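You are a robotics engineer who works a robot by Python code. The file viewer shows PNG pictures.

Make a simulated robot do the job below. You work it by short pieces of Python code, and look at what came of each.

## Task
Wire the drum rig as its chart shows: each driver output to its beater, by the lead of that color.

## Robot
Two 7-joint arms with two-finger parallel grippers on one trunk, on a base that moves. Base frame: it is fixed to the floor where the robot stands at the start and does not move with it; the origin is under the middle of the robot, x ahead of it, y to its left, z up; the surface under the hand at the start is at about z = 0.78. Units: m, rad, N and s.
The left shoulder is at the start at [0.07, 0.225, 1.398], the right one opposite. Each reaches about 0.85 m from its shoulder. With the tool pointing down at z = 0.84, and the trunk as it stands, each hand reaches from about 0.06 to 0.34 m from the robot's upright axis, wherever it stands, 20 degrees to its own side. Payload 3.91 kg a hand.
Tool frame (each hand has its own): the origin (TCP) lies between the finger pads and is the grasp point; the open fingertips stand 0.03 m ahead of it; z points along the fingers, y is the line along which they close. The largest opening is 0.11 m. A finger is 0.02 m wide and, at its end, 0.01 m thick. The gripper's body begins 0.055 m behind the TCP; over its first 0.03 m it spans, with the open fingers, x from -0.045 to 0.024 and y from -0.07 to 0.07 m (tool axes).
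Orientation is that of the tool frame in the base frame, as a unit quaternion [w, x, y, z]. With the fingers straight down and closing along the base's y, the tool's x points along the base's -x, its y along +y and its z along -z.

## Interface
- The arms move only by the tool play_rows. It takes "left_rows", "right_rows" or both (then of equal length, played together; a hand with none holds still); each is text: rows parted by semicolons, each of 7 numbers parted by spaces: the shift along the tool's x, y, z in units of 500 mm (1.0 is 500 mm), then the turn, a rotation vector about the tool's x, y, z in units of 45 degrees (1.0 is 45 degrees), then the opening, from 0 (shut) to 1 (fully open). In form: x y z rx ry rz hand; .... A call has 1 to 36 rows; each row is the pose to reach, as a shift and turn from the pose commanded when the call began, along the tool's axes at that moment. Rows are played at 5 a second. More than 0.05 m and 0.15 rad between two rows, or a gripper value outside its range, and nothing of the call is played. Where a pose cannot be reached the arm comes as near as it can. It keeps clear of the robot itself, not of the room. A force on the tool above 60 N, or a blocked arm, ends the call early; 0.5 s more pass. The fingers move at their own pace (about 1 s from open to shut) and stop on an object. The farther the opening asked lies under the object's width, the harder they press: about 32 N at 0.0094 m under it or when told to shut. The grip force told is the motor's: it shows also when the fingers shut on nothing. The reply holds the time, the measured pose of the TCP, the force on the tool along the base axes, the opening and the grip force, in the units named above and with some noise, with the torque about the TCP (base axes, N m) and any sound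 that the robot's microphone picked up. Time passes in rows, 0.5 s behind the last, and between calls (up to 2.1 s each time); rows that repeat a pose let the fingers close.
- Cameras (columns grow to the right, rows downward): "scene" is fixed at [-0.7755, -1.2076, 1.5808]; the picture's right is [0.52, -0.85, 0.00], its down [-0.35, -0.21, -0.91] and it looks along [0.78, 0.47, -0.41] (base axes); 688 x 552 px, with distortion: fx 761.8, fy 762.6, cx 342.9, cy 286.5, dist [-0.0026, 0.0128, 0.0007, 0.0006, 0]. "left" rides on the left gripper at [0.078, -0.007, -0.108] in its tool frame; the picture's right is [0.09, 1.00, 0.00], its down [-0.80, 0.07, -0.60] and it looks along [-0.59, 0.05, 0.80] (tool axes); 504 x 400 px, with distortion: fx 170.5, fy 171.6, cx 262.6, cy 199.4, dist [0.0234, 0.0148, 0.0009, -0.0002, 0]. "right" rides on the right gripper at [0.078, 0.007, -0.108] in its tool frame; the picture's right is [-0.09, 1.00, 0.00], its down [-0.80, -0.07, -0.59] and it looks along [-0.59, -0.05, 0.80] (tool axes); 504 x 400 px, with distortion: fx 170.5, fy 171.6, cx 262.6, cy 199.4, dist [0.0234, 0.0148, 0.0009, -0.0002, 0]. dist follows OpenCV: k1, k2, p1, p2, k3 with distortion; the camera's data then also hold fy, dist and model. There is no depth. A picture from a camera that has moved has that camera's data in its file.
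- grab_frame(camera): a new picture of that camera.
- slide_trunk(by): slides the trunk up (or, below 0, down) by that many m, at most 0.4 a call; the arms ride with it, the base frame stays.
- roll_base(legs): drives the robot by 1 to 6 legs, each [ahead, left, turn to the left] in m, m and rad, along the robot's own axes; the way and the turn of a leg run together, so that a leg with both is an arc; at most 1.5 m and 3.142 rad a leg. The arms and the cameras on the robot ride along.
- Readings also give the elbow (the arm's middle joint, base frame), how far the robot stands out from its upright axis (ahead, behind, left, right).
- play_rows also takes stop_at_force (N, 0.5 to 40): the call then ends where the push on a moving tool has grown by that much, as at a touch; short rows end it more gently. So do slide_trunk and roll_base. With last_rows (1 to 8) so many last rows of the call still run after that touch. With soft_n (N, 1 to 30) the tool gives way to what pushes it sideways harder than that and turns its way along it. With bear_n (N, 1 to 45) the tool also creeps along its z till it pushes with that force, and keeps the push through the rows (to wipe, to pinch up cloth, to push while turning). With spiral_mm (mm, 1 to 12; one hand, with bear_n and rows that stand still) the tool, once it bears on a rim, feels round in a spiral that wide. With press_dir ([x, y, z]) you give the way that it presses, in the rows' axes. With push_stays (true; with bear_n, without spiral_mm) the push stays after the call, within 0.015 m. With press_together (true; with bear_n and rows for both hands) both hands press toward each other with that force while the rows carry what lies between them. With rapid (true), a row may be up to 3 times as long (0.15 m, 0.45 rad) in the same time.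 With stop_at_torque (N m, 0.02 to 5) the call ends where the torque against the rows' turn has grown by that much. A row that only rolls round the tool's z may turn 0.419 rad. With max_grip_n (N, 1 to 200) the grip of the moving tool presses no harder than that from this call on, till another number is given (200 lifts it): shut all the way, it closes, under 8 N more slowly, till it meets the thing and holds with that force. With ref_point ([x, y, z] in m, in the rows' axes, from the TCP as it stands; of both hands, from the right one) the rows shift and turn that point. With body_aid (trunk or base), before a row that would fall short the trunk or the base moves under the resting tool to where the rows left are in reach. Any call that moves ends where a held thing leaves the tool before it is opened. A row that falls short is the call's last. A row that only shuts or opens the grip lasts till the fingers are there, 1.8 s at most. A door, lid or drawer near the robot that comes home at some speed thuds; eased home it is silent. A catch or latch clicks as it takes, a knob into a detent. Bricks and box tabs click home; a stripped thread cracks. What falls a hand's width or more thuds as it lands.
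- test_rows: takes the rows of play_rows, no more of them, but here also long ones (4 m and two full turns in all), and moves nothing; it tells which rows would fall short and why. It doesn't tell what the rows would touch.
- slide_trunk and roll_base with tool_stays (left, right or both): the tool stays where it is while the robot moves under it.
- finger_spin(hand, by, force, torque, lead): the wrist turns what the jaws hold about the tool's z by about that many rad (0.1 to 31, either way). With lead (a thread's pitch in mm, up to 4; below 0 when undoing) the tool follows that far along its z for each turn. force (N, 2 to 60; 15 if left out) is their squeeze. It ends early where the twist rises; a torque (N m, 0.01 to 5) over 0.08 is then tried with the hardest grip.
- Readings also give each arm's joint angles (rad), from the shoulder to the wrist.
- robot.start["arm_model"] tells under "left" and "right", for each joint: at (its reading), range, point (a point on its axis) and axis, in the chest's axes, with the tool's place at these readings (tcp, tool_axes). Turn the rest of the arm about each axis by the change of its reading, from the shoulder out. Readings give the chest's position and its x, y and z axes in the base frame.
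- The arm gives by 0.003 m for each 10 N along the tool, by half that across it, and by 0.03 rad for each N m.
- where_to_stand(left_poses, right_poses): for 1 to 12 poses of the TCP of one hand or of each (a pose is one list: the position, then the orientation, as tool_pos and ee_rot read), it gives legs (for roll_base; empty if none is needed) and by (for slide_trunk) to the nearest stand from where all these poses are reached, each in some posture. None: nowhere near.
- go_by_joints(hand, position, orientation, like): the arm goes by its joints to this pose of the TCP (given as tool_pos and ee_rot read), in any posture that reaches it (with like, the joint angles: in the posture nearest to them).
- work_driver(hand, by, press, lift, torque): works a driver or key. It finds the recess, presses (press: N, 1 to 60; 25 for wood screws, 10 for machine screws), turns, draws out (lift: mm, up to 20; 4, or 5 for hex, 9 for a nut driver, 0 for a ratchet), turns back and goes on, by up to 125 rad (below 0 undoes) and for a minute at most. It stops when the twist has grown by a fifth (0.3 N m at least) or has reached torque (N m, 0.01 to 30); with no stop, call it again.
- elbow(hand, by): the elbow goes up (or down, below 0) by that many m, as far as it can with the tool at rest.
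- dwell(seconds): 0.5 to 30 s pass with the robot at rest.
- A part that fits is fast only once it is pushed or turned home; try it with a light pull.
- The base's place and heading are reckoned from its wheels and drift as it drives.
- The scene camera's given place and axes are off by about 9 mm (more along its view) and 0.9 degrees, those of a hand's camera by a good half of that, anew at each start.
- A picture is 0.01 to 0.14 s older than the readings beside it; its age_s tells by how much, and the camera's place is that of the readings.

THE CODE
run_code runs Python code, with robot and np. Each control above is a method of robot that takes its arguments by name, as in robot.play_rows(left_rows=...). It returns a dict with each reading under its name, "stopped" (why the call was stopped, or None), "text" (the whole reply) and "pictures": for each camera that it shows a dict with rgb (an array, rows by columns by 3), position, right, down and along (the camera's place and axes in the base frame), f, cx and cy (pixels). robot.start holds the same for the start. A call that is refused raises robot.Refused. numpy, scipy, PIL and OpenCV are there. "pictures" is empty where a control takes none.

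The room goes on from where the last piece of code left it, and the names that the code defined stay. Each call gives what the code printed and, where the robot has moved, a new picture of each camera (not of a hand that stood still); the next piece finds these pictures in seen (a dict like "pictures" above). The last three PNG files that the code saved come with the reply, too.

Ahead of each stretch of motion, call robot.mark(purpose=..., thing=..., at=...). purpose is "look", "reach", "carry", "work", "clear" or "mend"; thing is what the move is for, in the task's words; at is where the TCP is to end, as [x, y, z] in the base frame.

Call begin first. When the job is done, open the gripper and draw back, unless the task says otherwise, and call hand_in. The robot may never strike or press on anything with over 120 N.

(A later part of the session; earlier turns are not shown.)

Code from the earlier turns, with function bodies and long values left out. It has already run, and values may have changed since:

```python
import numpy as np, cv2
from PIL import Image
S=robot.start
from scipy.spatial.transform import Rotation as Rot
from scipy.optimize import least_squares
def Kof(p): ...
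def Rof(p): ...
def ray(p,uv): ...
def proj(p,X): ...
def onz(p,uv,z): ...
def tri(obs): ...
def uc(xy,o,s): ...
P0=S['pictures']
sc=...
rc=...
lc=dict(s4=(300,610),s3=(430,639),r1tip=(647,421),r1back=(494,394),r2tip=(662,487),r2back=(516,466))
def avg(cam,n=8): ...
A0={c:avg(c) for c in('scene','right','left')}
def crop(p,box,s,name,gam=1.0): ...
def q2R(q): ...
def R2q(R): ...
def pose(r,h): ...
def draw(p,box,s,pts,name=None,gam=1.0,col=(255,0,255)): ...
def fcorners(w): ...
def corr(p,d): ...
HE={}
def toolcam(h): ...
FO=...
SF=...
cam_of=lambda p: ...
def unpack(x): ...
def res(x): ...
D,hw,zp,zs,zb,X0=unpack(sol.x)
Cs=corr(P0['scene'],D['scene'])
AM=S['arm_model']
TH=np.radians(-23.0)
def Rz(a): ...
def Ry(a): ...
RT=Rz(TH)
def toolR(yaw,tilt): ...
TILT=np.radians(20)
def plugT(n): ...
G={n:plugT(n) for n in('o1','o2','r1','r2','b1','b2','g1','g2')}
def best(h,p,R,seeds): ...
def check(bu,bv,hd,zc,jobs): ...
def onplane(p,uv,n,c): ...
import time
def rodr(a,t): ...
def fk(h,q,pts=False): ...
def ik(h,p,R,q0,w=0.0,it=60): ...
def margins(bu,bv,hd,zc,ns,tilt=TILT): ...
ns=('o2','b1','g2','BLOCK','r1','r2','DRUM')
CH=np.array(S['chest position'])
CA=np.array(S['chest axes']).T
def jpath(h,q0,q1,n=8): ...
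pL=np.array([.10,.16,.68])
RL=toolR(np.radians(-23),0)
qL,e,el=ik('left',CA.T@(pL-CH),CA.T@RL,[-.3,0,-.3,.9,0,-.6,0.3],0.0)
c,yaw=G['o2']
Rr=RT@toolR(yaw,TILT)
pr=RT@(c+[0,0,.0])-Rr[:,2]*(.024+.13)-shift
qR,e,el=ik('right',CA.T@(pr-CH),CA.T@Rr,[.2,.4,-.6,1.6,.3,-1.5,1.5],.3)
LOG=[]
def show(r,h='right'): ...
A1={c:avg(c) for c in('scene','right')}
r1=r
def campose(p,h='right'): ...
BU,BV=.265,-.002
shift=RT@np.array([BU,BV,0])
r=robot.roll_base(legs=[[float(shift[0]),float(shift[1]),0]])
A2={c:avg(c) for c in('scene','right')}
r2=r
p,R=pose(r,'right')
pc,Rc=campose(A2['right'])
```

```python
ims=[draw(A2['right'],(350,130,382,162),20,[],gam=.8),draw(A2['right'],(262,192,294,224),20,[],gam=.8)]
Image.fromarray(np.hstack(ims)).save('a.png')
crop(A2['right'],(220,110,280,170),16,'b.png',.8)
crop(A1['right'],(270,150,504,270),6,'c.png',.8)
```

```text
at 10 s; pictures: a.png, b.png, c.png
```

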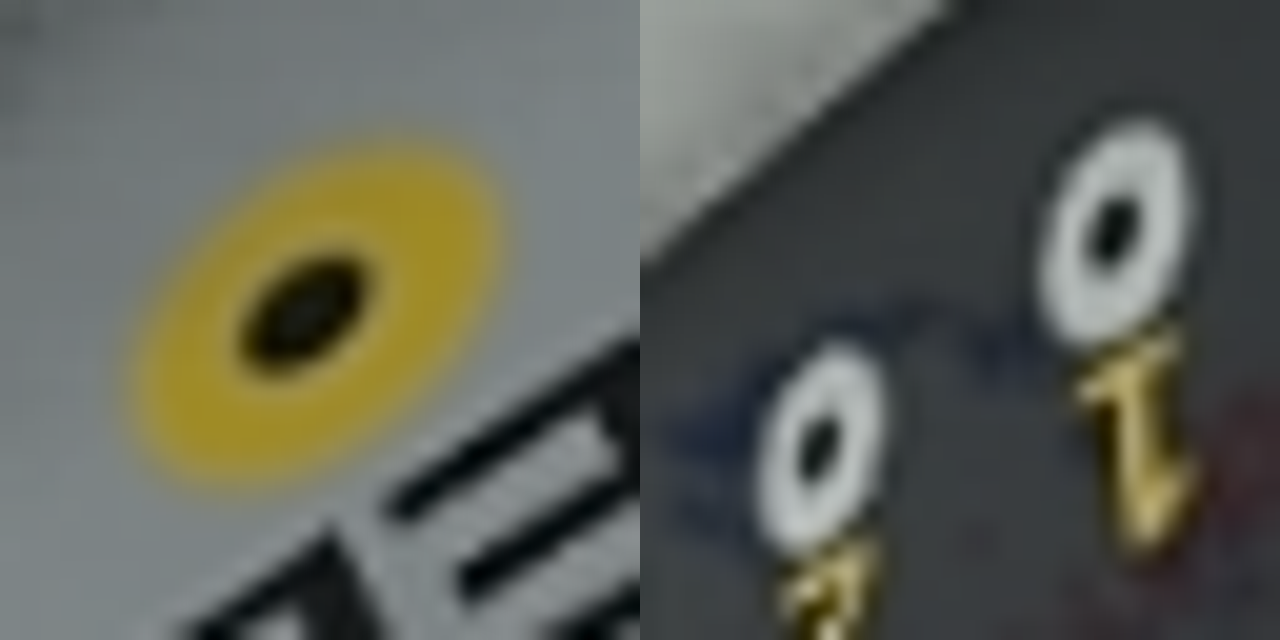

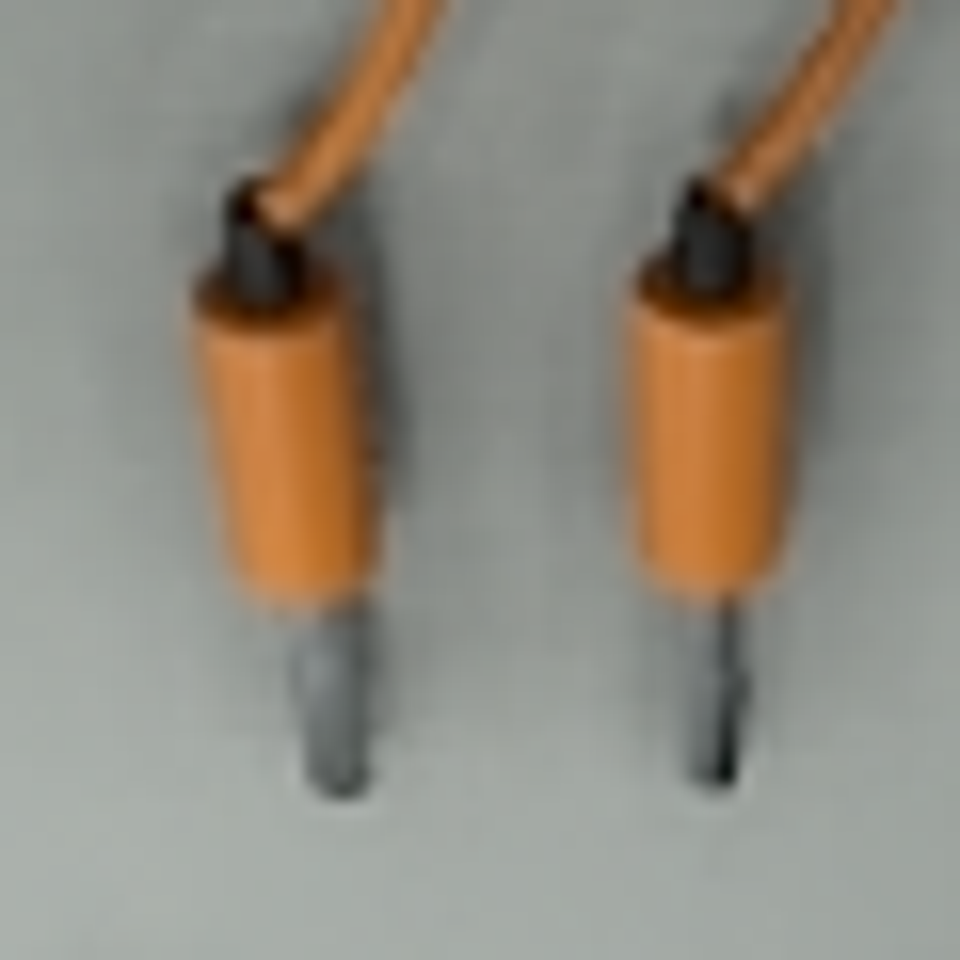

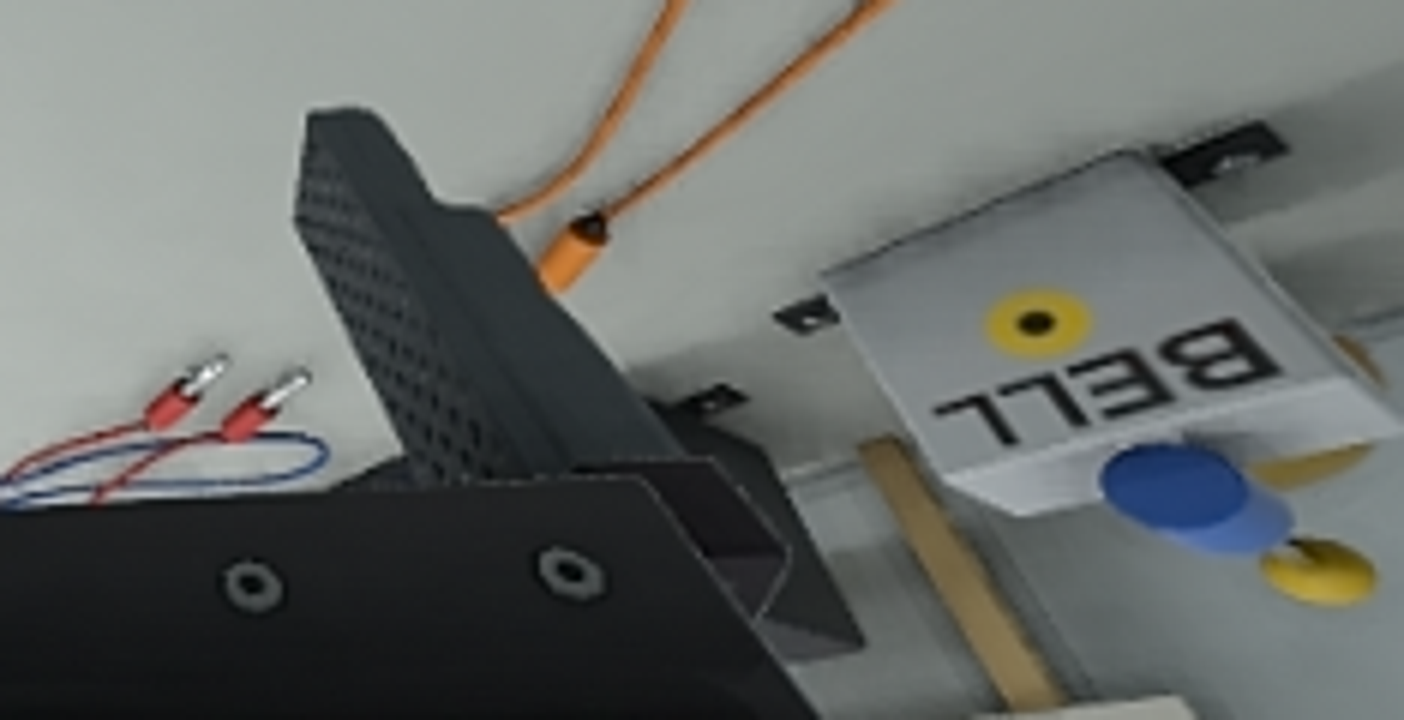

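```python
from scipy import ndimage as ndi
def hole(p,uv,rad=2.5,W=9,s=8):
    x0,y0=int(round(uv[0]))-W,int(round(uv[1]))-W
    a=np.asarray(p['rgb'],np.float32)[y0:y0+2*W+1,x0:x0+2*W+1]; g=a@np.array([.4,.5,.1],np.float32)
    g=cv2.resize(g,None,fx=s,fy=s,interpolation=cv2.INTER_CUBIC)
    yy,xx=np.mgrid[:g.shape[0],:g.shape[1]];X=x0+(xx+.5)/s-.5;Y=y0+(yy+.5)/s-.5
    from skimage.morphology import reconstruction
    return g,X,Y
def fillholes(g):
    m=np.full_like(g,g.max());m[0]=g[0];m[-1]=g[-1];m[:,0]=g[:,0];m[:,-1]=g[:,-1]
    k=np.ones((3,3),np.uint8)
    while True:
        n=np.maximum(cv2.erode(m,k),g)
        if (n==m).all(): return m
        m=n
def hole(p,uv,rad=3,W=9,s=8):
    x0,y0=int(round(uv[0]))-W,int(round(uv[1]))-W
    a=np.asarray(p['rgb'],np.float32)[y0:y0+2*W+1,x0:x0+2*W+1]; g=a@np.array([.4,.5,.1],np.float32)
    g=cv2.resize(g,None,fx=s,fy=s,interpolation=cv2.INTER_CUBIC)
    yy,xx=np.mgrid[:g.shape[0],:g.shape[1]];X=x0+(xx+.5)/s-.5;Y=y0+(yy+.5)/s-.5
    d=fillholes(g)-g; near=np.hypot(X-uv[0],Y-uv[1])<rad
    i=np.unravel_index(np.argmax(d*near),d.shape)
    if d[i]<8: return None
    lab,_=ndi.label(d>.3*d[i]); w=(lab==lab[i])*(d-.3*d[i])
    return np.array([(w*X).sum(),(w*Y).sum()])/w.sum()
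SOCK=['s1','s2','s3','s4','DRUM','BELL','CHIME','BLOCK']
def fuse(r,pic,h='right'):
    p,R=pose(r,h);pc,Rc=campose(pic,h)
    return p+.15*(pc-p), Rot.from_rotvec(.35*Rot.from_matrix(Rc@R.T).as_rotvec()).as_matrix()@R
V=[]
def addview(cam,pic,r,epoch,obs,sig=None):
    v=dict(cam=cam,pic=pic,epoch=epoch,obs={},r=r)
    if cam!='scene': v['tool']=fuse(r,pic,cam)
    for k,uv in obs.items():
        if k in SOCK:
            u=hole(pic,uv)
            if u is None: v['obs'][k]=(np.array(uv,float),.5)
            else: v['obs'][k]=(u,.15); print(k,(u-uv).round(2),end=' ')
        else: v['obs'][k]=(np.array(uv,float),.6)
    V.append(v);print();return v
keep=lambda d:{k:v for k,v in d.items()}
addview('scene',A0['scene'],S,0,{k:uc(v,(230,130),3) for k,v in sc.items()})
addview('right',A0['right'],S,0,{k:uc(v,(130,60),5) for k,v in rc.items()})
addview('left',A0['left'],S,0,{k:uc(v,(0,100),5) for k,v in lc.items()})
addview('right',A1['right'],r1,0,{k:uc(v,(270,150),6) for k,v in dict(BELL=(1036,322),r1tip=(226,358),r2tip=(309,372),o2back=(594,222)).items()})
o={k:uc(v,(150,40),4) for k,v in dict(BELL=(861,422),s1=(542,655),s2=(484,697),s3=(434,733),s4=(394,764),r1tip=(216,514),r2tip=(306,534)).items()}
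o.update({k:uc(v,(220,110),16) for k,v in dict(o1tip=(341,798),o2tip=(713,790),o1back=(260,225),o2back=(712,218)).items()})
addview('right',A2['right'],r2,1,o)
from scipy.sparse import lil_matrix
def handcam(h,tool,d):
    p,R=tool;q=dict(A0[h]);q['position']=p+R@HE[h][0];q['right'],q['down'],q['along']=(R@HE[h][1]).T
    return corr(q,d)
def fproj(pos,Rm,p,X):
    Xc=(np.atleast_2d(X)-pos)@Rm;x=Xc[:,0]/Xc[:,2];y=Xc[:,1]/Xc[:,2];k1,k2,p1,p2,_=p['dist'];r2=x*x+y*y;f=1+k1*r2+k2*r2*r2
    return np.c_[p['f']*(x*f+2*p1*x*y+p2*(r2+2*x*x))+p['cx'],p['fy']*(y*f+p1*(r2+2*y*y)+2*p2*x*y)+p['cy']]
rv=lambda w:cv2.Rodrigues(np.array(w,float))[0]
B=dict(D=dict(D),X=dict(X0),base=np.zeros(3),hw=.009)
EXTRA=[]   # (name, fn(X)->residual list)
BC=np.array([.24,-.1,0])
def tow(base,p,R):  # epoch 0 -> world
    Rb=Rz(base[2]);return Rb@(p-BC)+BC+[base[0],base[1],0],Rb@R
def viewcam(v,D,base,n):
    if v['cam']=='scene': pos,Rm=P0['scene']['position'],Rof(P0['scene'])
    else:
        p,R=v['tool'];R=rv(n[3:])@R;p=p+n[:3];pos,Rm=p+R@HE[v['cam']][0],R@HE[v['cam']][1]
    d=D[v['cam']];pos=pos+Rm@d[:3];Rm=Rm@rv(d[3:])
    if v['epoch']==0: pos,Rm=tow(base,pos,Rm)
    return pos,Rm
def ba(verbose=True):
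    names=sorted({k for v in V for k in v['obs']});nv=len(V)
    for k in names:
        if k not in B['X']:
            v=[v for v in V if k in v['obs']][0];B['X'][k]=onz(vcam(v),v['obs'][k][0],.8)
    def un(x): return dict(scene=x[:6],right=x[6:12],left=x[12:18]),x[18:21],x[21],x[22],x[23],x[24:24+6*nv].reshape(-1,6),dict(zip(names,x[24+6*nv:].reshape(-1,3)))
    def res(x,det=False):
        D,base,hw,zp,zs,N,X=un(x);r=[D['scene']/np.array([.005,.005,.008,.009,.009,.009]),base/np.array([.006,.006,.008]),(N/np.array([.0005]*3+[.0015]*3)).ravel()]
        for h in('left','right'):
            r.append(D[h]/np.array([.003,.003,.004,.005,.005,.005]))
            pos=HE[h][0]+HE[h][1]@D[h][:3];Rm=HE[h][1]@rv(D[h][3:])
            r.append(((fproj(pos,Rm,A0[h],[[sx*hw,sy*.055,.03] for (sx,sy),uv in FO[h]])-[uc(uv,(140,150),6) for _,uv in FO[h]])/.7).ravel())
        for i,v in enumerate(V):
            pos,Rm=viewcam(v,D,base,N[i]);ks=list(v['obs'])
            if not ks: continue
            e=fproj(pos,Rm,v['pic'],[X[k] for k in ks])-[v['obs'][k][0] for k in ks]
            r.append((e/np.array([v['obs'][k][1] for k in ks])[:,None]).ravel())
            if det: print(i,v['cam'],'n',(N[i]*1000).round(1),{k:tuple(a.round(1).tolist()) for k,a in zip(ks,e) if abs(a).max()>2*v['obs'][k][1]})
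            if i==0:
                for h,t,uv in SF:
                    p,R=tow(base,*pose(S,h));r.append((fproj(pos,Rm,v['pic'],p+R@t)[0]-uv)/.8)
        r.append([(X[k][2]-zs)/.0005 for k in SOCK]+[(X[k][2]-zp)/.001 for k in names if k.endswith(('tip','back'))])
        r.append((X['s1']-2*X['s2']+X['s3'])/.0001);r.append((X['s2']-2*X['s3']+X['s4'])/.0001)
        d=X['DRUM']-X['BLOCK'];n=np.array([d[1],-d[0],0])/np.linalg.norm(d)
        r.append([n@(X[k]-X['BLOCK'])/.001 for k in('BELL','CHIME','s1','s4')])
        for f in EXTRA: r.append(f(X,zp,zs))
        return np.concatenate([np.ravel(a) for a in r])
    x0=np.r_[B['D']['scene'],B['D']['right'],B['D']['left'],B['base'],B['hw'],B.get('zp',.782),B.get('zs',.82),np.concatenate([v.get('n',np.zeros(6)) for v in V]),np.concatenate([B['X'][k] for k in names])]
    s=least_squares(res,x0,x_scale=.01,loss='soft_l1',f_scale=2,max_nfev=30)
    D,base,hw,zp,zs,N,X=un(s.x);B.update(D=D,base=base,hw=hw,zp=zp,zs=zs);B['X'].update(X)
    for v,n in zip(V,N): v['n']=n
    sd=un(np.sqrt(np.diag(np.linalg.inv(s.jac.T@s.jac))))
    if verbose:
        res(s.x,True);print('cost',s.cost,'right',D['right'],'+-',sd[0]['right'],'base',base,'hw',hw,'zp',zp,sd[3],'zs',zs)
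        for k in SOCK: print(k,RT.T@X[k],sd[6][k])
def vcam(v):
    pos,Rm=viewcam(v,B['D'],B['base'],v.get('n',np.zeros(6)));q=dict(v['pic']);q['position']=pos;q['right'],q['down'],q['along']=Rm.T;return q
t=time.time();ba();print(time.time()-t)
for k in('o1tip','o1back','o2tip','o2back'): print(k,RT.T@B['X'][k])
```

```text
s1 [-0.35 -0.27] s2 [-0.01 -0.23] s3 [ 0.08 -0.14] s4 [-0.33 -0.34] DRUM [-0.38 -0.3 ] BELL [-0.22 -0.21] CHIME [-0.17 -0.02] BLOCK [-0.02  0.2 ] 
s4 [-0.04 -0.02] s3 [-0.01 -0.04] s2 [0.14 0.25] s1 [0.06 0.06] CHIME [ 0.09 -0.09] BLOCK [-0.04 -0.01] 
s4 [-0.05 -0.08] s3 [0.08 0.21] 
BELL [-0.01  0.14] 
BELL [-0.08  0.12] s1 [ 0.07 -0.25] s2 [-0.17  0.08] s3 [0.06 0.02] s4 [-0.16 -0.17] 
0 scene n [-0.  0.  0. -0. -0. -0.] {}
1 right n [ 0.1  0.   0.2 -0.3 -0.6  0.4] {}
2 left n [-0.  -0.1  0.  -0.  -0.  -0.6] {}
3 right n [-0.  -0.  -0.1  0.3  0.2 -0.2] {}
4 right n [-0.  -0.  -0.2  0.4  0.5  0.3] {}
cost 25.541956683870218 right [ 0.0031 -0.0022 -0.0002  0.0028 -0.0019 -0.0071] +- [0.0006 0.0005 0.0008 0.0024 0.0026 0.0021] base [ 0.      0.0007 -0.0078] hw 0.009251087515391703 zp 0.7847199697315944 0.0010008115042831791 zs 0.822543328981545
s1 [ 0.7963 -0.0809  0.8227] [0.0008 0.0011 0.001 ]
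s2 [ 0.7962 -0.1307  0.8226] [0.0008 0.0011 0.001 ]
s3 [ 0.7961 -0.1805  0.8225] [0.0009 0.0011 0.001 ]
s4 [ 0.796  -0.2303  0.8225] [0.0011 0.0012 0.0011]
DRUM [0.7976 0.2524 0.8226] [0.0018 0.0016 0.0011]
BELL [0.7971 0.0788 0.8226] [0.001  0.001  0.0011]
CHIME [ 0.7954 -0.3898  0.8225] [0.0017 0.0013 0.0011]
BLOCK [ 0.7949 -0.5645  0.8223] [0.0023 0.0016 0.0011]
5.048053026199341
o1tip [ 0.6863 -0.0574  0.7851]
o1back [ 0.6523 -0.0048  0.7843]
o2tip [ 0.7189 -0.0358  0.7853]
o2back [0.6843 0.0167 0.7845]
at 10 s; pictures: none, as the robot has not moved
```

```python
def colmask(pic,col):
    a=np.asarray(pic['rgb'],float)+8;R,Gc,Bc=a[...,0],a[...,1],a[...,2];s=R+Gc+Bc
    m={'o':(R-Bc)/s/.36,'r':(R-Gc)/s/.38,'g':(Gc-R)/s/.30,'b':(Bc-R)/s/.32}[col]
    return np.clip(m,0,1)
PL=dict(r=.007,L=.028,pin=.027,boot=.009)
def cyl(c,ax,r,a,b,n=24):
    e1=np.cross(ax,[0.01,0.02,1]);e1/=np.linalg.norm(e1);e2=np.cross(ax,e1);t=np.linspace(0,2*np.pi,n,endpoint=False)
    ring=r*(np.outer(np.cos(t),e1)+np.outer(np.sin(t),e2));return np.vstack([c+a*ax+ring,c+b*ax+ring])
def cproj(cam,X): return fproj(cam['position'],Rof(cam),cam,X)
def hull(cam,X):
    u=cproj(cam,X);return u[cv2.convexHull(u.astype(np.float32),returnPoints=False).ravel()]
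def sdist(H,P):
    a=H;b=np.roll(H,-1,0);t=b-a;n=np.c_[t[:,1],-t[:,0]];n/=np.linalg.norm(n,axis=1)[:,None]+1e-12
    if ((H.mean(0)-a)*n).sum(1).mean()>0:n=-n
    return (P@n.T-(a*n).sum(1)).max(1)
def axis(yaw,pit=0): return np.array([np.cos(yaw)*np.cos(pit),np.sin(yaw)*np.cos(pit),np.sin(pit)])
def fitplug(cams,col,c0,yaw0,free=(0,1,3),tips=()):
    x0=np.r_[c0,yaw0,PL['r'],PL['L']];free=list(free)
    for it in range(2):
        sets=[]
        for cam in cams:
            H=hull(cam,cyl(x0[:3],axis(x0[3]),x0[4],-x0[5]/2,x0[5]/2));lo=np.floor(H.min(0)-6).astype(int);hi=np.ceil(H.max(0)+6).astype(int)
            yy,xx=np.mgrid[lo[1]:hi[1],lo[0]:hi[0]];P=np.c_[xx.ravel(),yy.ravel()].astype(float)
            Hb=hull(cam,cyl(x0[:3],axis(x0[3]),.0042,-x0[5]/2-.016,-x0[5]/2))
            ok=(sdist(H,P)<(5 if it==0 else 3))&(sdist(Hb,P)>.7);P=P[ok];m=colmask(cam,col)[P[:,1].astype(int),P[:,0].astype(int)]
            m=np.clip(m/np.percentile(m[sdist(H,P)<0],60),0,1);sets.append((cam,P,m))
        def res(y):
            x=x0.copy();x[free]=y;r=[]
            for cam,P,m in sets:
                H=hull(cam,cyl(x[:3],axis(x[3]),x[4],-x[5]/2,x[5]/2));r.append(1/(1+np.exp(np.clip(sdist(H,P)/.5,-30,30)))-m)
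            for cam,uv in tips: r.append((cproj(cam,x[:3]+axis(x[3])*(x[5]/2+PL['pin']))[0]-uv)*.7)
            return np.concatenate(r)
        s=least_squares(res,x0[free],x_scale=np.array([.001,.001,.001,.05,.001,.001])[free],diff_step=None);x0[free]=s.x
    return x0
def overlay(cam,plugs,box,s,name=None,gam=.8,pts=()):
    im=draw(cam,box,s,pts,gam=gam)
    for c,ax in plugs:
        for X in(cyl(c,ax,PL['r'],-PL['L']/2,PL['L']/2),cyl(c,ax,.003,PL['L']/2,PL['L']/2+PL['pin'])):
            H=(hull(cam,X)-box[:2]+.5)*s-.5;cv2.polylines(im,[H.round().astype(np.int32)],True,(0,255,255),1,cv2.LINE_AA)
    if name: Image.fromarray(im).save(name)
    return im
def guess(n):
    a,b=B['X'][n+'tip'],B['X'][n+'back'];d=(a-b)/np.linalg.norm(a-b);c=b+d*.021;c[2]=B['zp'];return c,np.arctan2(d[1],d[0])
cam2=vcam(V[4]);cs0=vcam(V[0]);PP={}
for n in('o1','o2'):
    x=fitplug([cam2],'o',*guess(n),free=(0,1,3,4,5));print(n,x,np.degrees(x[3]),guess(n),'tip dist',np.linalg.norm(B['X'][n+'tip']-x[:3]));PP[n]=x
overlay(cam2,[(PP[n][:3],axis(PP[n][3])) for n in PP],(220,110,280,170),16,'a.png')
overlay(cs0,[(PP[n][:3],axis(PP[n][3])) for n in PP],(290,295,340,325),20,'b.png');
```

```text
o1 [ 0.6023 -0.2791  0.7847 -1.4116  0.0073  0.0258] -80.87705882762336 (array([ 0.6022, -0.28  ,  0.7847]), np.float64(-1.3988991183577457)) tip dist 0.042549355333860756
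o2 [ 0.6399 -0.2722  0.7847 -1.4008  0.0074  0.0259] -80.26217929986043 (array([ 0.6402, -0.2727,  0.7847]), np.float64(-1.3895975318302694)) tip dist 0.04236274662134696
at 10 s; pictures: a.png, b.png
```

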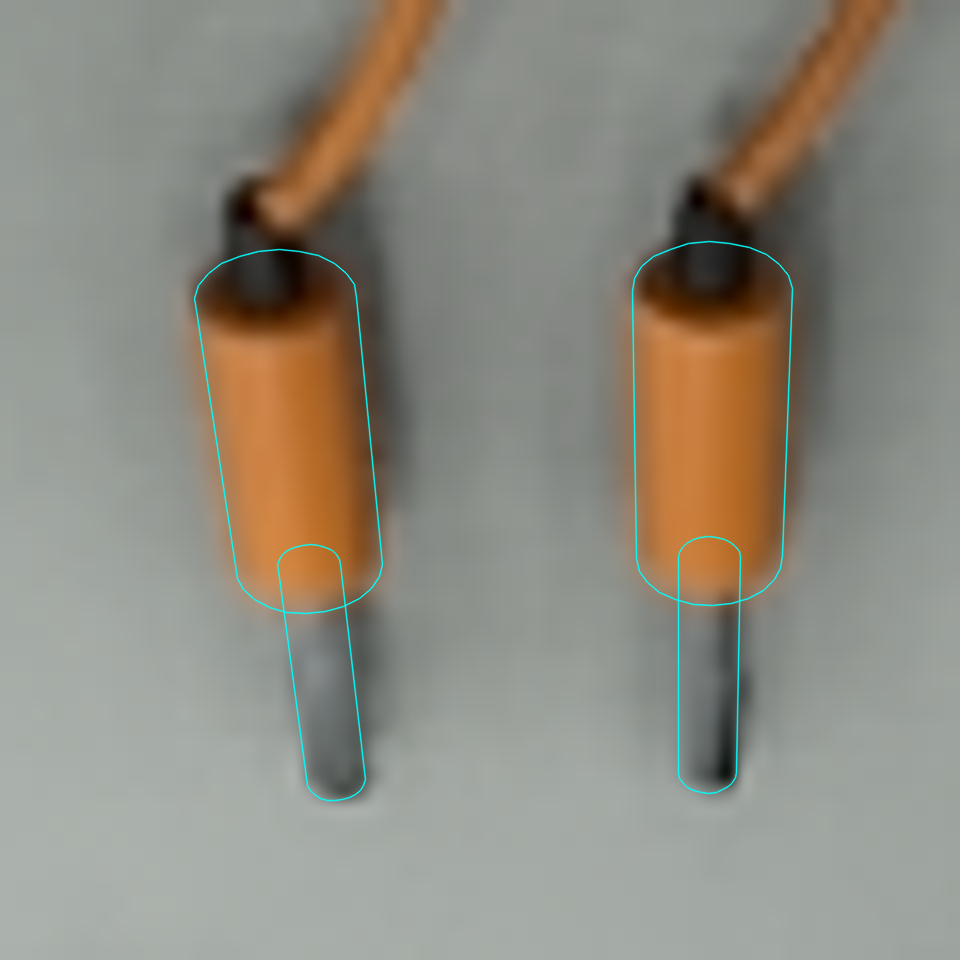

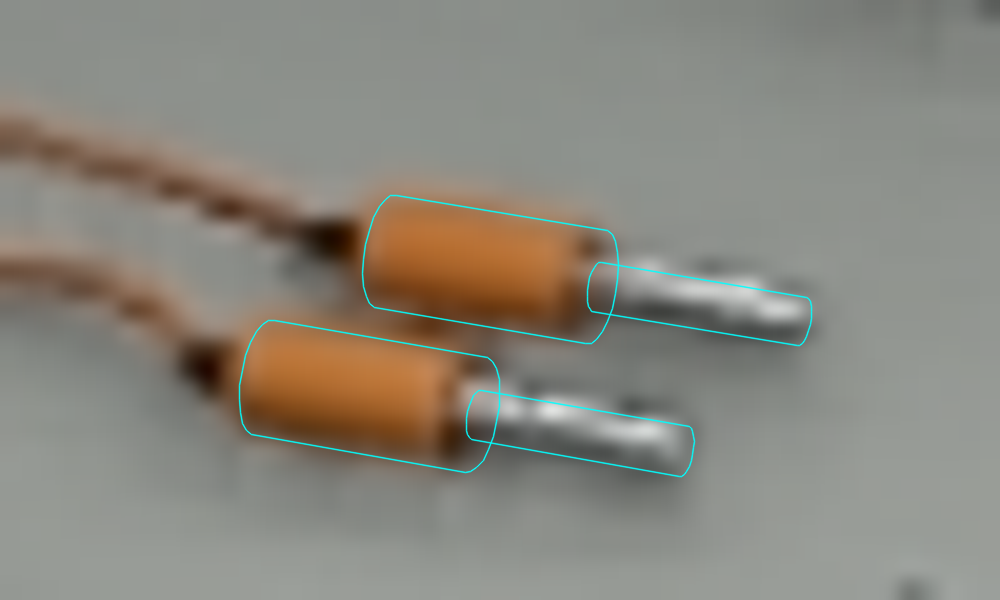

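```python
PL.update(r=.007,L=.025,pin=.028)
from scipy.spatial.transform import Slerp
from scipy.interpolate import PchipInterpolator
ST=dict(r=r2,pose=fuse(r2,A2['right']),w=1.0)
def mkrows(poses,ws,base=None):
    p0,R0=base or ST['pose'];o=[]
    for (p,R),w in zip(poses,ws):
        d=R0.T@(p-p0)/.5;a=Rot.from_matrix(R0.T@R).as_rotvec()/(np.pi/4)
        o.append(' '.join('%.5f'%x for x in(*d,*a))+' %.4f'%np.clip(w,0,1))
    return '; '.join(o)
def yawtilt(R):
    y=R[:,1];yaw=np.arctan2(-y[0],y[1]);z=Rz(-yaw)@R[:,2];return yaw,np.arctan2(z[0],-z[2])
def path(wps,v=.032,om=.12,nmin=2,ease=.3):
    """wps: (pos,yaw,tilt); smooth path from the present pose"""
    p0,R0=ST['pose'];y0,t0=yawtilt(R0)
    y0+=2*np.pi*np.round((ST.get('yaw',y0)-y0)/(2*np.pi))
    K=np.array([[*p0,y0,t0]]+[[*p,y,t] for p,y,t in wps])
    cost=lambda dK:np.maximum(np.linalg.norm(dK[:,:3],axis=1)/v,np.linalg.norm(dK[:,3:],axis=1)/om)
    s=np.r_[0,np.cumsum(cost(np.diff(K,axis=0))+1e-6)]
    f=PchipInterpolator(s,K);ss=np.linspace(0,s[-1],400);Kf=f(ss);a=np.r_[0,np.cumsum(cost(np.diff(Kf,axis=0)))]
    n=max(nmin,int(np.ceil(a[-1]+min(3,a[-1]*ease))))
    m=min(3,max(1,n//3));sp=np.minimum(1,np.minimum(np.arange(1,n+1),np.arange(n,0,-1))/(m+1.));u=np.cumsum(sp)/sp.sum()
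    Ks=f(np.interp(u*a[-1],a,ss));E=Rot.from_matrix(R0@toolR(y0,t0).T).as_rotvec()
    return [(k[:3],rv(E*(1-uu))@toolR(k[3],k[4])) for k,uu in zip(Ks,u)],K[-1,3]
def sync(r,n=6,pred=None):
    pic=avg('right',n);p,R=fuse(r,pic)
    if pred is not None and not r['stopped']:
        if np.linalg.norm(p-pred[0])<.002: p=.6*p+.4*pred[0];R=rv(.4*Rot.from_matrix(pred[1]@R.T).as_rotvec())@R
    ST.update(r=r,pose=(p,R),pic=pic);LOG.append((r,pic,(p,R)))
def brief(r):
    p,R=ST['pose'];y,t=yawtilt(R)
    print('t',r['time_s'],'stop',r['stopped'],'T',(RT.T@p).round(4),'yaw %.1f tilt %.1f'%(np.degrees(y-TH),np.degrees(t)),'F(T)',(RT.T@r['right_wrist_force']).round(1),'w',r['right_grip_width'],r['right_grasp_force'],'q',np.round(r['right_joint angles'],2))
    for l in r['text'].split('\n'):
        if not l.startswith(('time_s','left_','right_','trunk','robot x','stands','chest')): print('  >',l)
def play(poses,ws,test=False,**kw):
    if np.isscalar(ws): ws=[ws]*len(poses)
    rows=mkrows(poses,ws)
    if test: print(len(poses),'rows',robot.test_rows(right_rows=rows)['text']);return
    short=np.linalg.norm(poses[-1][0]-ST['pose'][0])<.06 and not kw.get('bear_n')
    r=robot.play_rows(right_rows=rows,**kw);ST['w']=ws[-1];sync(r,pred=poses[-1] if short else None);brief(r);return r
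def go(wps,w=None,test=False,v=.032,om=.12,**kw):
    poses,y=path(wps,v,om);w=ST['w'] if w is None else w
    r=play(poses,w,test,**kw)
    if not test: ST['yaw']=y
    return r
def grasp_pose(c,yaw,zt,fwd=.011,clr=.0015,tilt=TILT):
    p=np.array(c)-axis(yaw)*fwd;p[2]=zt+.03*np.cos(tilt)+.01*np.sin(tilt)+clr;return p
ZT=.779
c,yaw=PP['o2'][:3],PP['o2'][3];pg=grasp_pose(c,yaw,ZT)
robot.mark(purpose='reach',thing='orange lead, first plug',at=pg.tolist())
r=go([(pg+[0,0,.05]-axis(yaw)*.006,yaw,TILT),(pg+[0,0,.016],yaw,TILT)],w=.03/.11,v=.022)
cam=handcam('right',ST['pose'],B['D']['right'])
overlay(cam,[(PP[n][:3],axis(PP[n][3])) for n in PP],(190,130,330,240),9,'a.png');
```

```text
t 11.5 stop None T [0.6921 0.0089 0.8272] yaw -57.2 tilt 19.7 F(T) [-0.3 -0.1  0.3] w 0.0299 0.1 q [ 0.1   0.28 -0.77  1.44  0.3  -1.5   1.85]
  > right joints allow a turn about the tool's z of: [2.269, -6.283]
at 11 s; pictures: scene, right, a.png
```

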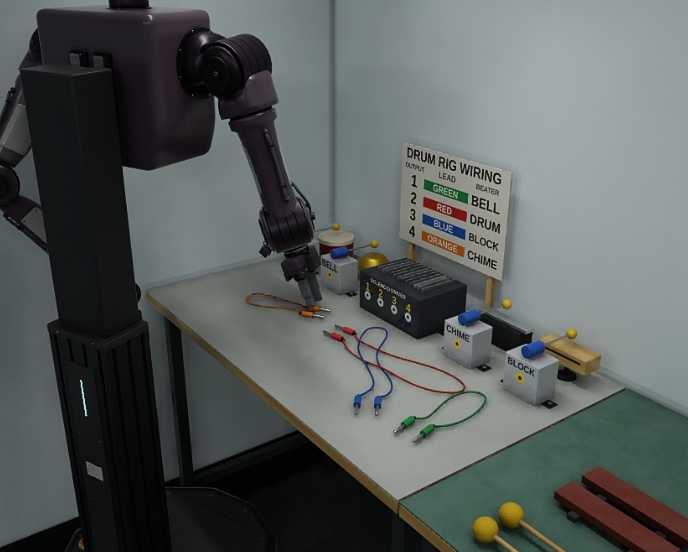

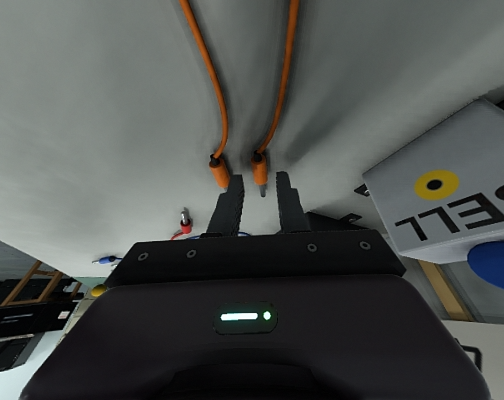

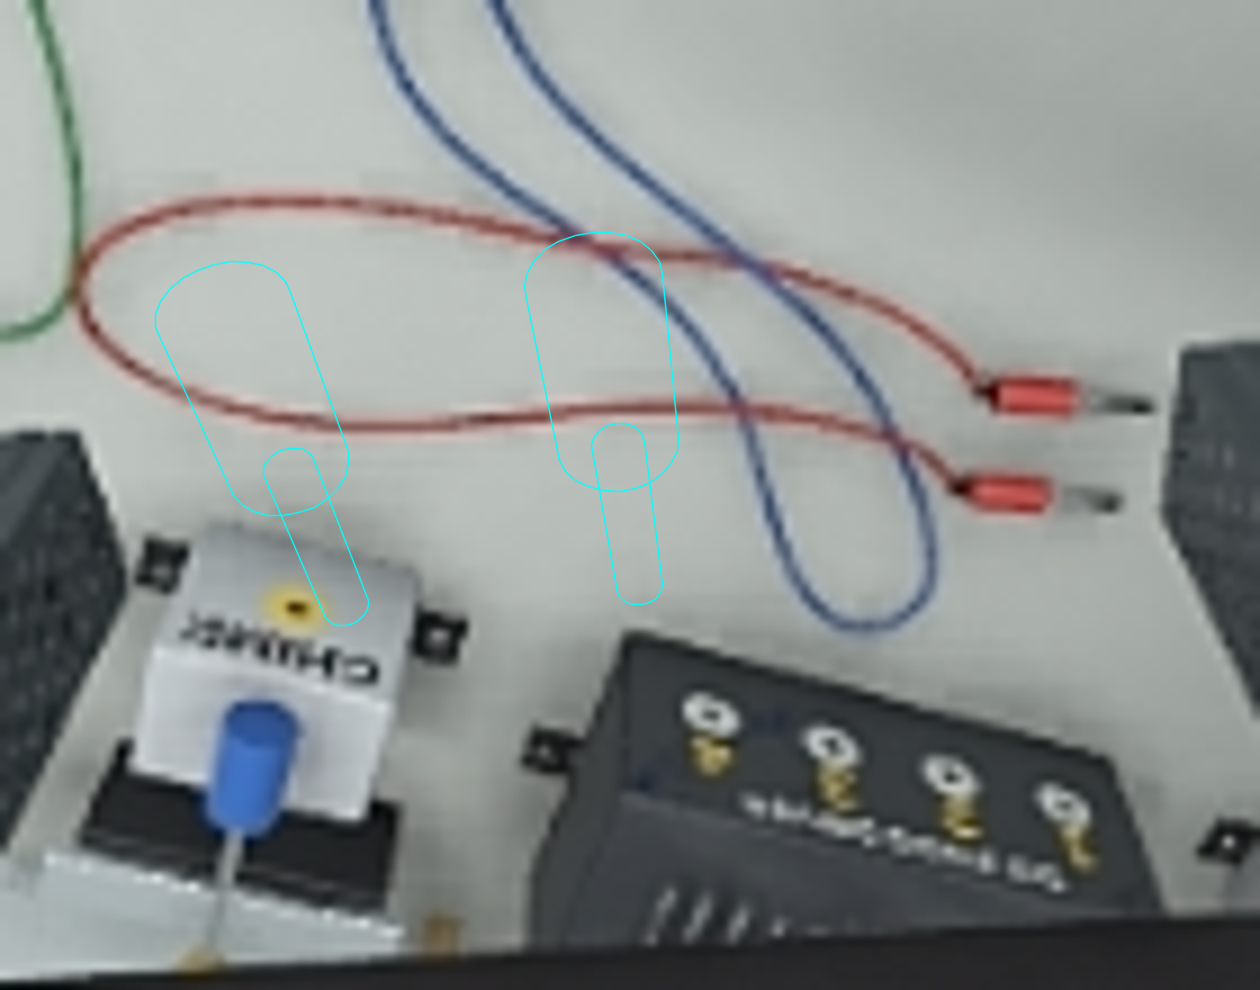

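```python
def curcam():
    c=handcam('right',ST['pose'],B['D']['right']);c['rgb']=ST['pic']['rgb'];return c
def addcur(obs={},socks=()):
    cam=curcam();o=dict(obs)
    for k in socks: o[k]=cproj(cam,B['X'][k])[0]
    v=addview('right',ST['pic'],ST['r'],1,{k:u for k,u in o.items() if k not in SOCK});v['tool']=ST['pose']
    for k in o:
        if k in SOCK:
            u=hole(ST['pic'],o[k],rad=4,W=14)
            print(k,None if u is None else (u-o[k]).round(2),end=' ')
            if u is not None: v['obs'][k]=(u,.15)
    print();return v
v5=addcur(socks=['BELL']);ba()
cam3=vcam(v5);cam2=vcam(V[4])
x=fitplug([cam2,cam3],'o',PP['o2'][:3],PP['o2'][3],free=(0,1,2,3,4,5));print(x,np.degrees(x[3]))
for cam in(cam2,cam3): print(fitplug([cam],'o',np.r_[x[:2],.785],x[3]))
overlay(cam3,[(x[:3],axis(x[3]))],(200,135,310,215),12,'a.png');
```

```text
BELL [2.81 0.4 ] 
0 scene n [ 0. -0.  0.  0.  0. -0.] {}
1 right n [ 0.1  0.   0.3 -0.4 -0.5  0.6] {}
2 left n [-0.  -0.1  0.  -0.  -0.1 -0.6] {}
3 right n [-0.  -0.1 -0.1  0.2  0.1 -0.4] {}
4 right n [0.3 0.3 0.  0.5 0.  0.6] {}
5 right n [-0.3 -0.3 -0.3 -0.1  0.3 -0.2] {}
cost 26.95532627822542 right [ 0.0029 -0.0024 -0.      0.002  -0.0007 -0.0069] +- [0.0006 0.0005 0.0008 0.0022 0.0025 0.0021] base [ 0.0004  0.0004 -0.0069] hw 0.009246941441389529 zp 0.7852358742133079 0.0008930869909134038 zs 0.8231093076266902
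s1 [ 0.7965 -0.0801  0.8232] [0.0008 0.001  0.0009]
s2 [ 0.7965 -0.1299  0.8232] [0.0008 0.001  0.0009]
s3 [ 0.7965 -0.1796  0.8231] [0.0009 0.0011 0.0009]
s4 [ 0.7965 -0.2293  0.823 ] [0.001  0.0011 0.0009]
DRUM [0.7974 0.2529 0.8231] [0.0018 0.0016 0.001 ]
BELL [0.7971 0.0793 0.8232] [0.001  0.0009 0.0009]
CHIME [ 0.796  -0.3887  0.8231] [0.0016 0.0013 0.001 ]
BLOCK [ 0.7957 -0.5631  0.8228] [0.0021 0.0015 0.001 ]
[ 0.642  -0.2769  0.7792 -1.4036  0.0075  0.0279] -80.41836574923086
[ 0.6405 -0.2724  0.785  -1.3976  0.007   0.025 ]
[ 0.6418 -0.2718  0.785  -1.4017  0.007   0.025 ]
at 11 s; pictures: a.png
```

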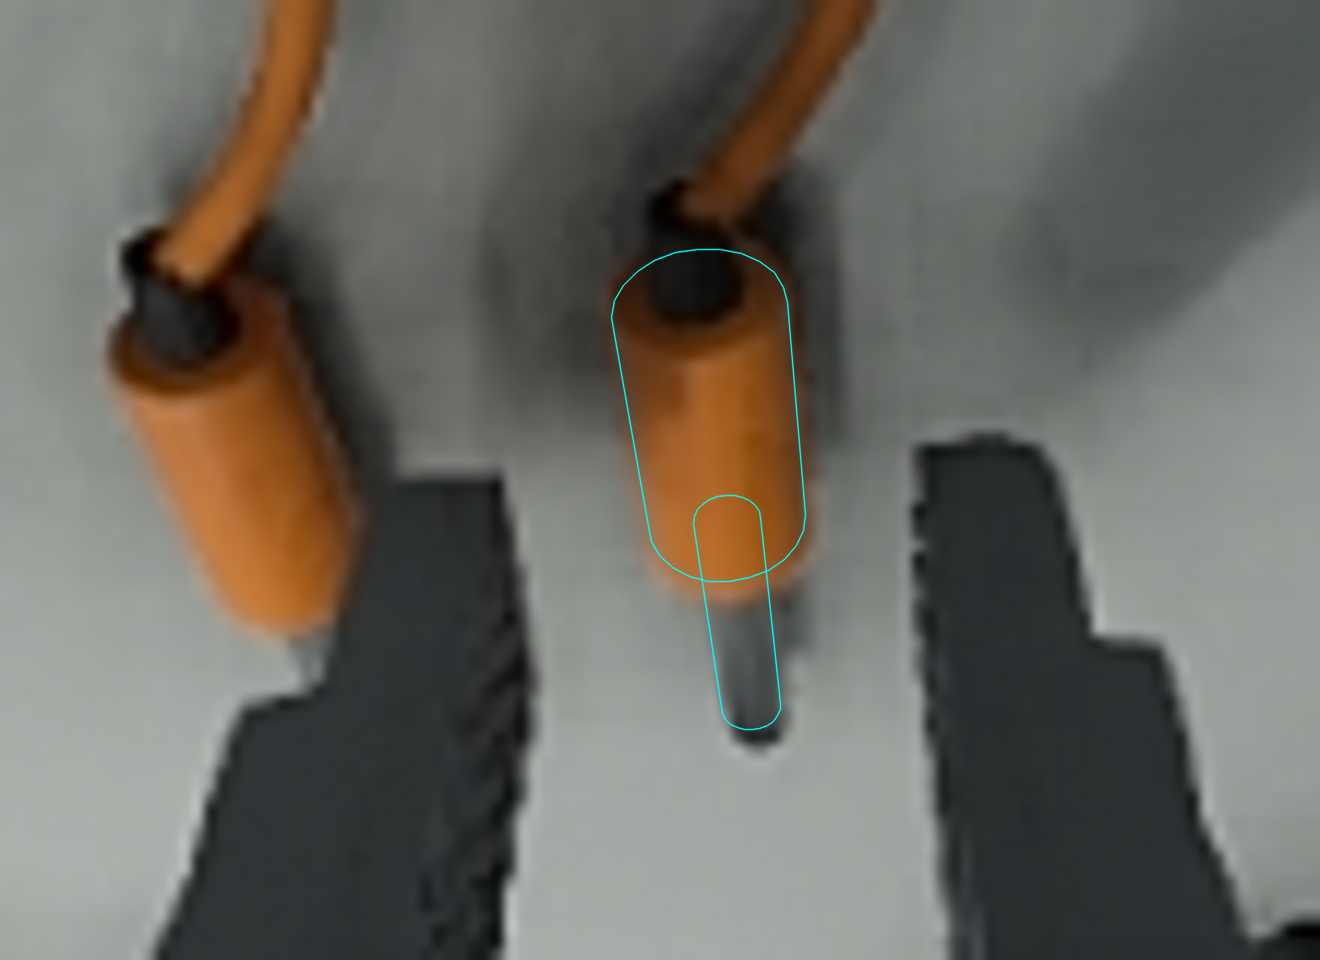

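```python
v5['obs']['o2tip']=(uc((755,742),(200,135),12),.5)
x=fitplug([cam3],'o',np.r_[.6415,-.272,.785],-1.40);c,yaw=x[:3],x[3]
pg=grasp_pose(c,yaw,ZT);R=toolR(yaw,TILT);z0=ST['pose'][0][2]
zs_=np.r_[z0-.004,z0-.008,z0-.011,np.arange(z0-.0125,.8065,-.001)]
r=play([(np.r_[pg[:2],z],R) for z in zs_],.03/.11,stop_at_force=2.5)
print(r['right_tool_pos'],r['right_torque'],ST['pose'][0][2]-(.03*np.cos(TILT)+.01*np.sin(TILT)))
overlay(curcam(),[(c,axis(yaw))],(200,135,310,215),12,'a.png');
```

```text
t 13.9 stop stopped in row 10 (right hand): the force on the tool changed by as much as was asked; the commanded pose now lies on the row's line, as far along as the tool got T [0.6911 0.0089 0.8121] yaw -57.2 tilt 20.2 F(T) [0.1 0.2 0.7] w 0.0299 0.1 q [ 0.11  0.26 -0.79  1.38  0.3  -1.46  1.86]
  > right joints allow a turn about the tool's z of: [2.269, -6.283]
  > stopped in row 10 (right hand): the force on the tool changed by as much as was asked; the commanded pose now lies on the row's line, as far along as the tool got
[0.6396, -0.2619, 0.812] [0.0, 0.03, 0.01] 0.7805088879566711
at 14 s; pictures: scene, right, a.png
```

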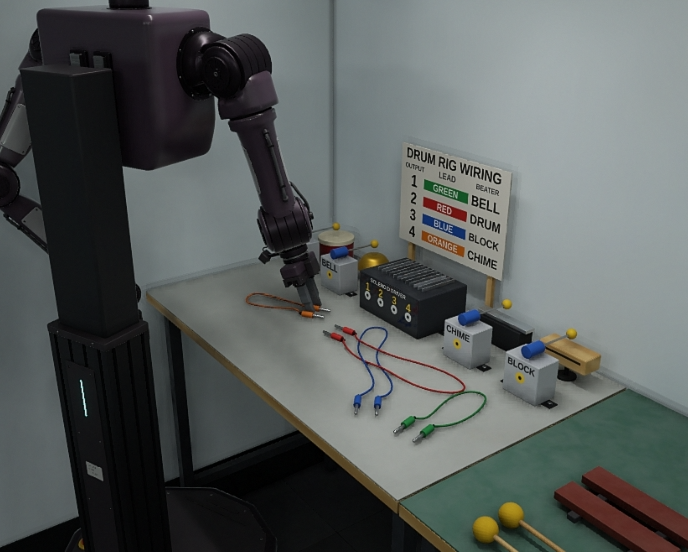

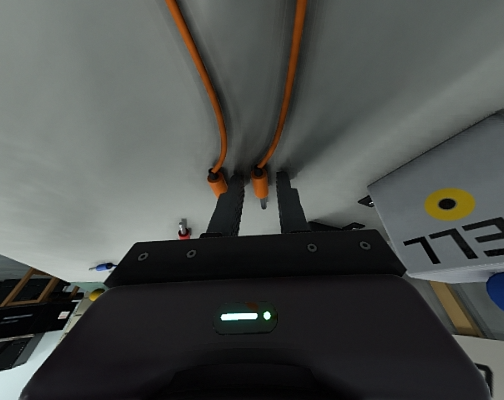

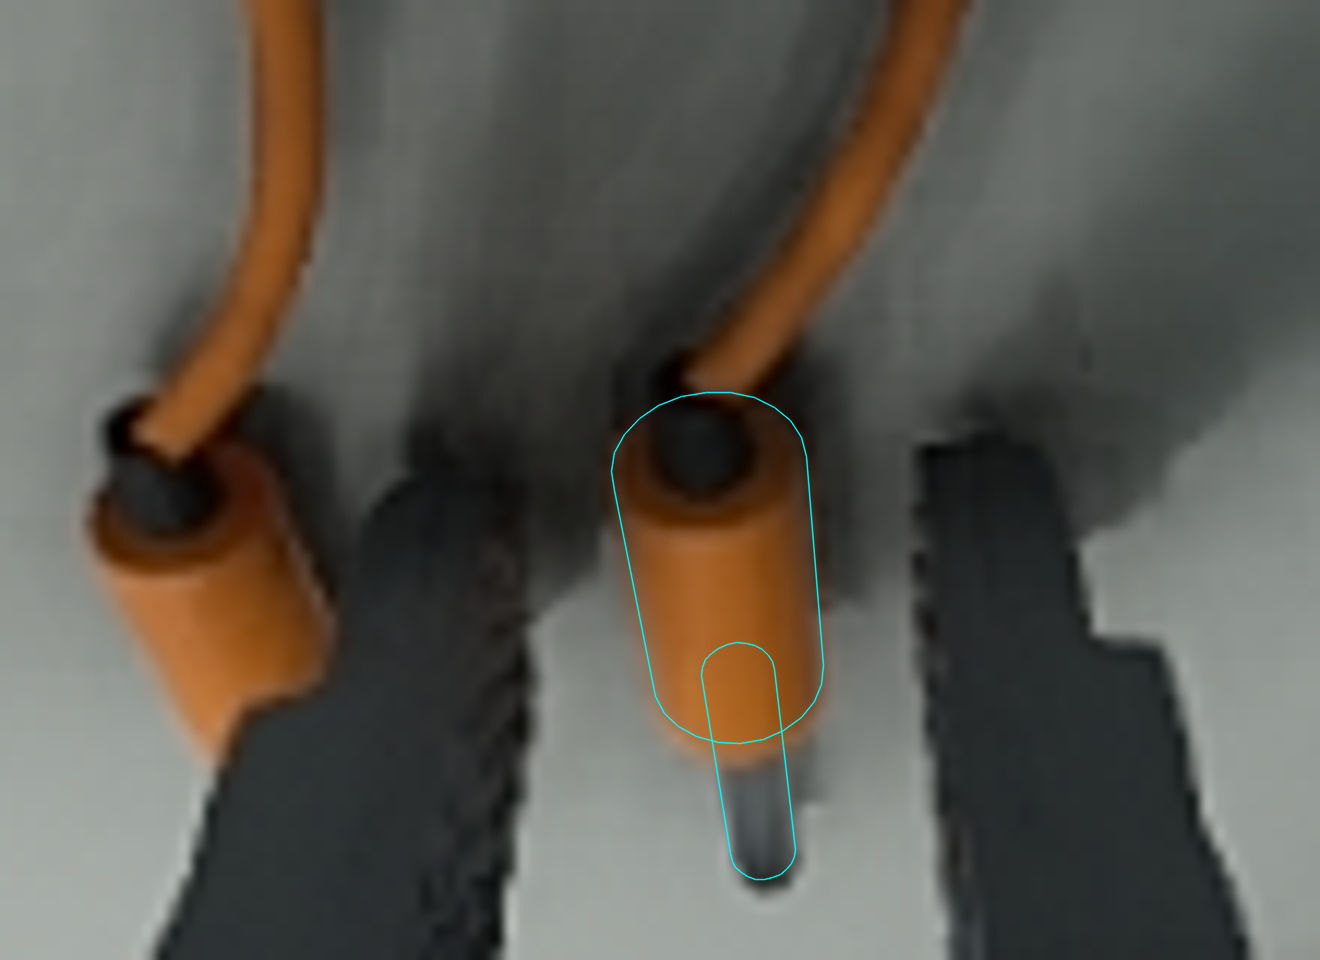

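```python
ZT=.7802
EXTRA.append(lambda X,zp,zs:[(zp-(ZT+.007))/.0005])
v6=addcur({'o2tip':uc((766,887),(200,135),12)},socks=['BELL']);ba()
p,R=ST['pose']
robot.mark(purpose='reach',thing='orange lead, first plug',at=(p+[0,0,.0008]).tolist())
r=play([(p+[0,0,.0008],R)]*3,0.)
crop(ST['pic'],(220,150,300,230),12,'a.png',.7)
```

```text
BELL [-0.47  1.41] 
0 scene n [ 0. -0.  0.  0. -0. -0.] {}
1 right n [ 0.   0.1  0.2 -0.2 -0.2  1.2] {}
2 left n [-0.  -0.1  0.  -0.1 -0.1 -0.5] {}
3 right n [-0.1 -0.2 -0.1  0.1  0.1 -0.8] {}
4 right n [0.3 0.1 0.2 0.1 0.1 0.5] {}
5 right n [-0.3 -0.5  0.  -0.1  0.  -0.4] {}
6 right n [ 0.   0.4 -0.2  0.1  0.   0.2] {}
cost 30.019636257270985 right [ 0.0027 -0.0024 -0.0004  0.0009  0.0002 -0.0068] +- [0.0006 0.0005 0.0007 0.002  0.0025 0.0021] base [ 0.0004 -0.0001 -0.006 ] hw 0.00925440210232399 zp 0.7867332214047673 0.00047671626115886344 zs 0.8242764823288784
s1 [ 0.7962 -0.0797  0.8244] [0.0007 0.0009 0.0006]
s2 [ 0.7962 -0.1294  0.8243] [0.0007 0.0009 0.0006]
s3 [ 0.7962 -0.1791  0.8243] [0.0008 0.0009 0.0006]
s4 [ 0.7963 -0.2288  0.8242] [0.0009 0.001  0.0006]
DRUM [0.7966 0.2528 0.8243] [0.0017 0.0015 0.0008]
BELL [0.7965 0.0795 0.8243] [0.0009 0.0008 0.0006]
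CHIME [ 0.7958 -0.3879  0.8243] [0.0015 0.0011 0.0007]
BLOCK [ 0.7958 -0.562   0.824 ] [0.0021 0.0014 0.0007]
t 15.2 stop None T [0.6893 0.01   0.8117] yaw -57.6 tilt 20.2 F(T) [ 0.2 -0.1  0.6] w 0.0127 31.8 q [ 0.11  0.26 -0.79  1.38  0.31 -1.46  1.86]
  > right joints allow a turn about the tool's z of: [2.269, -6.283]
at 15 s; pictures: scene, right, a.png
```

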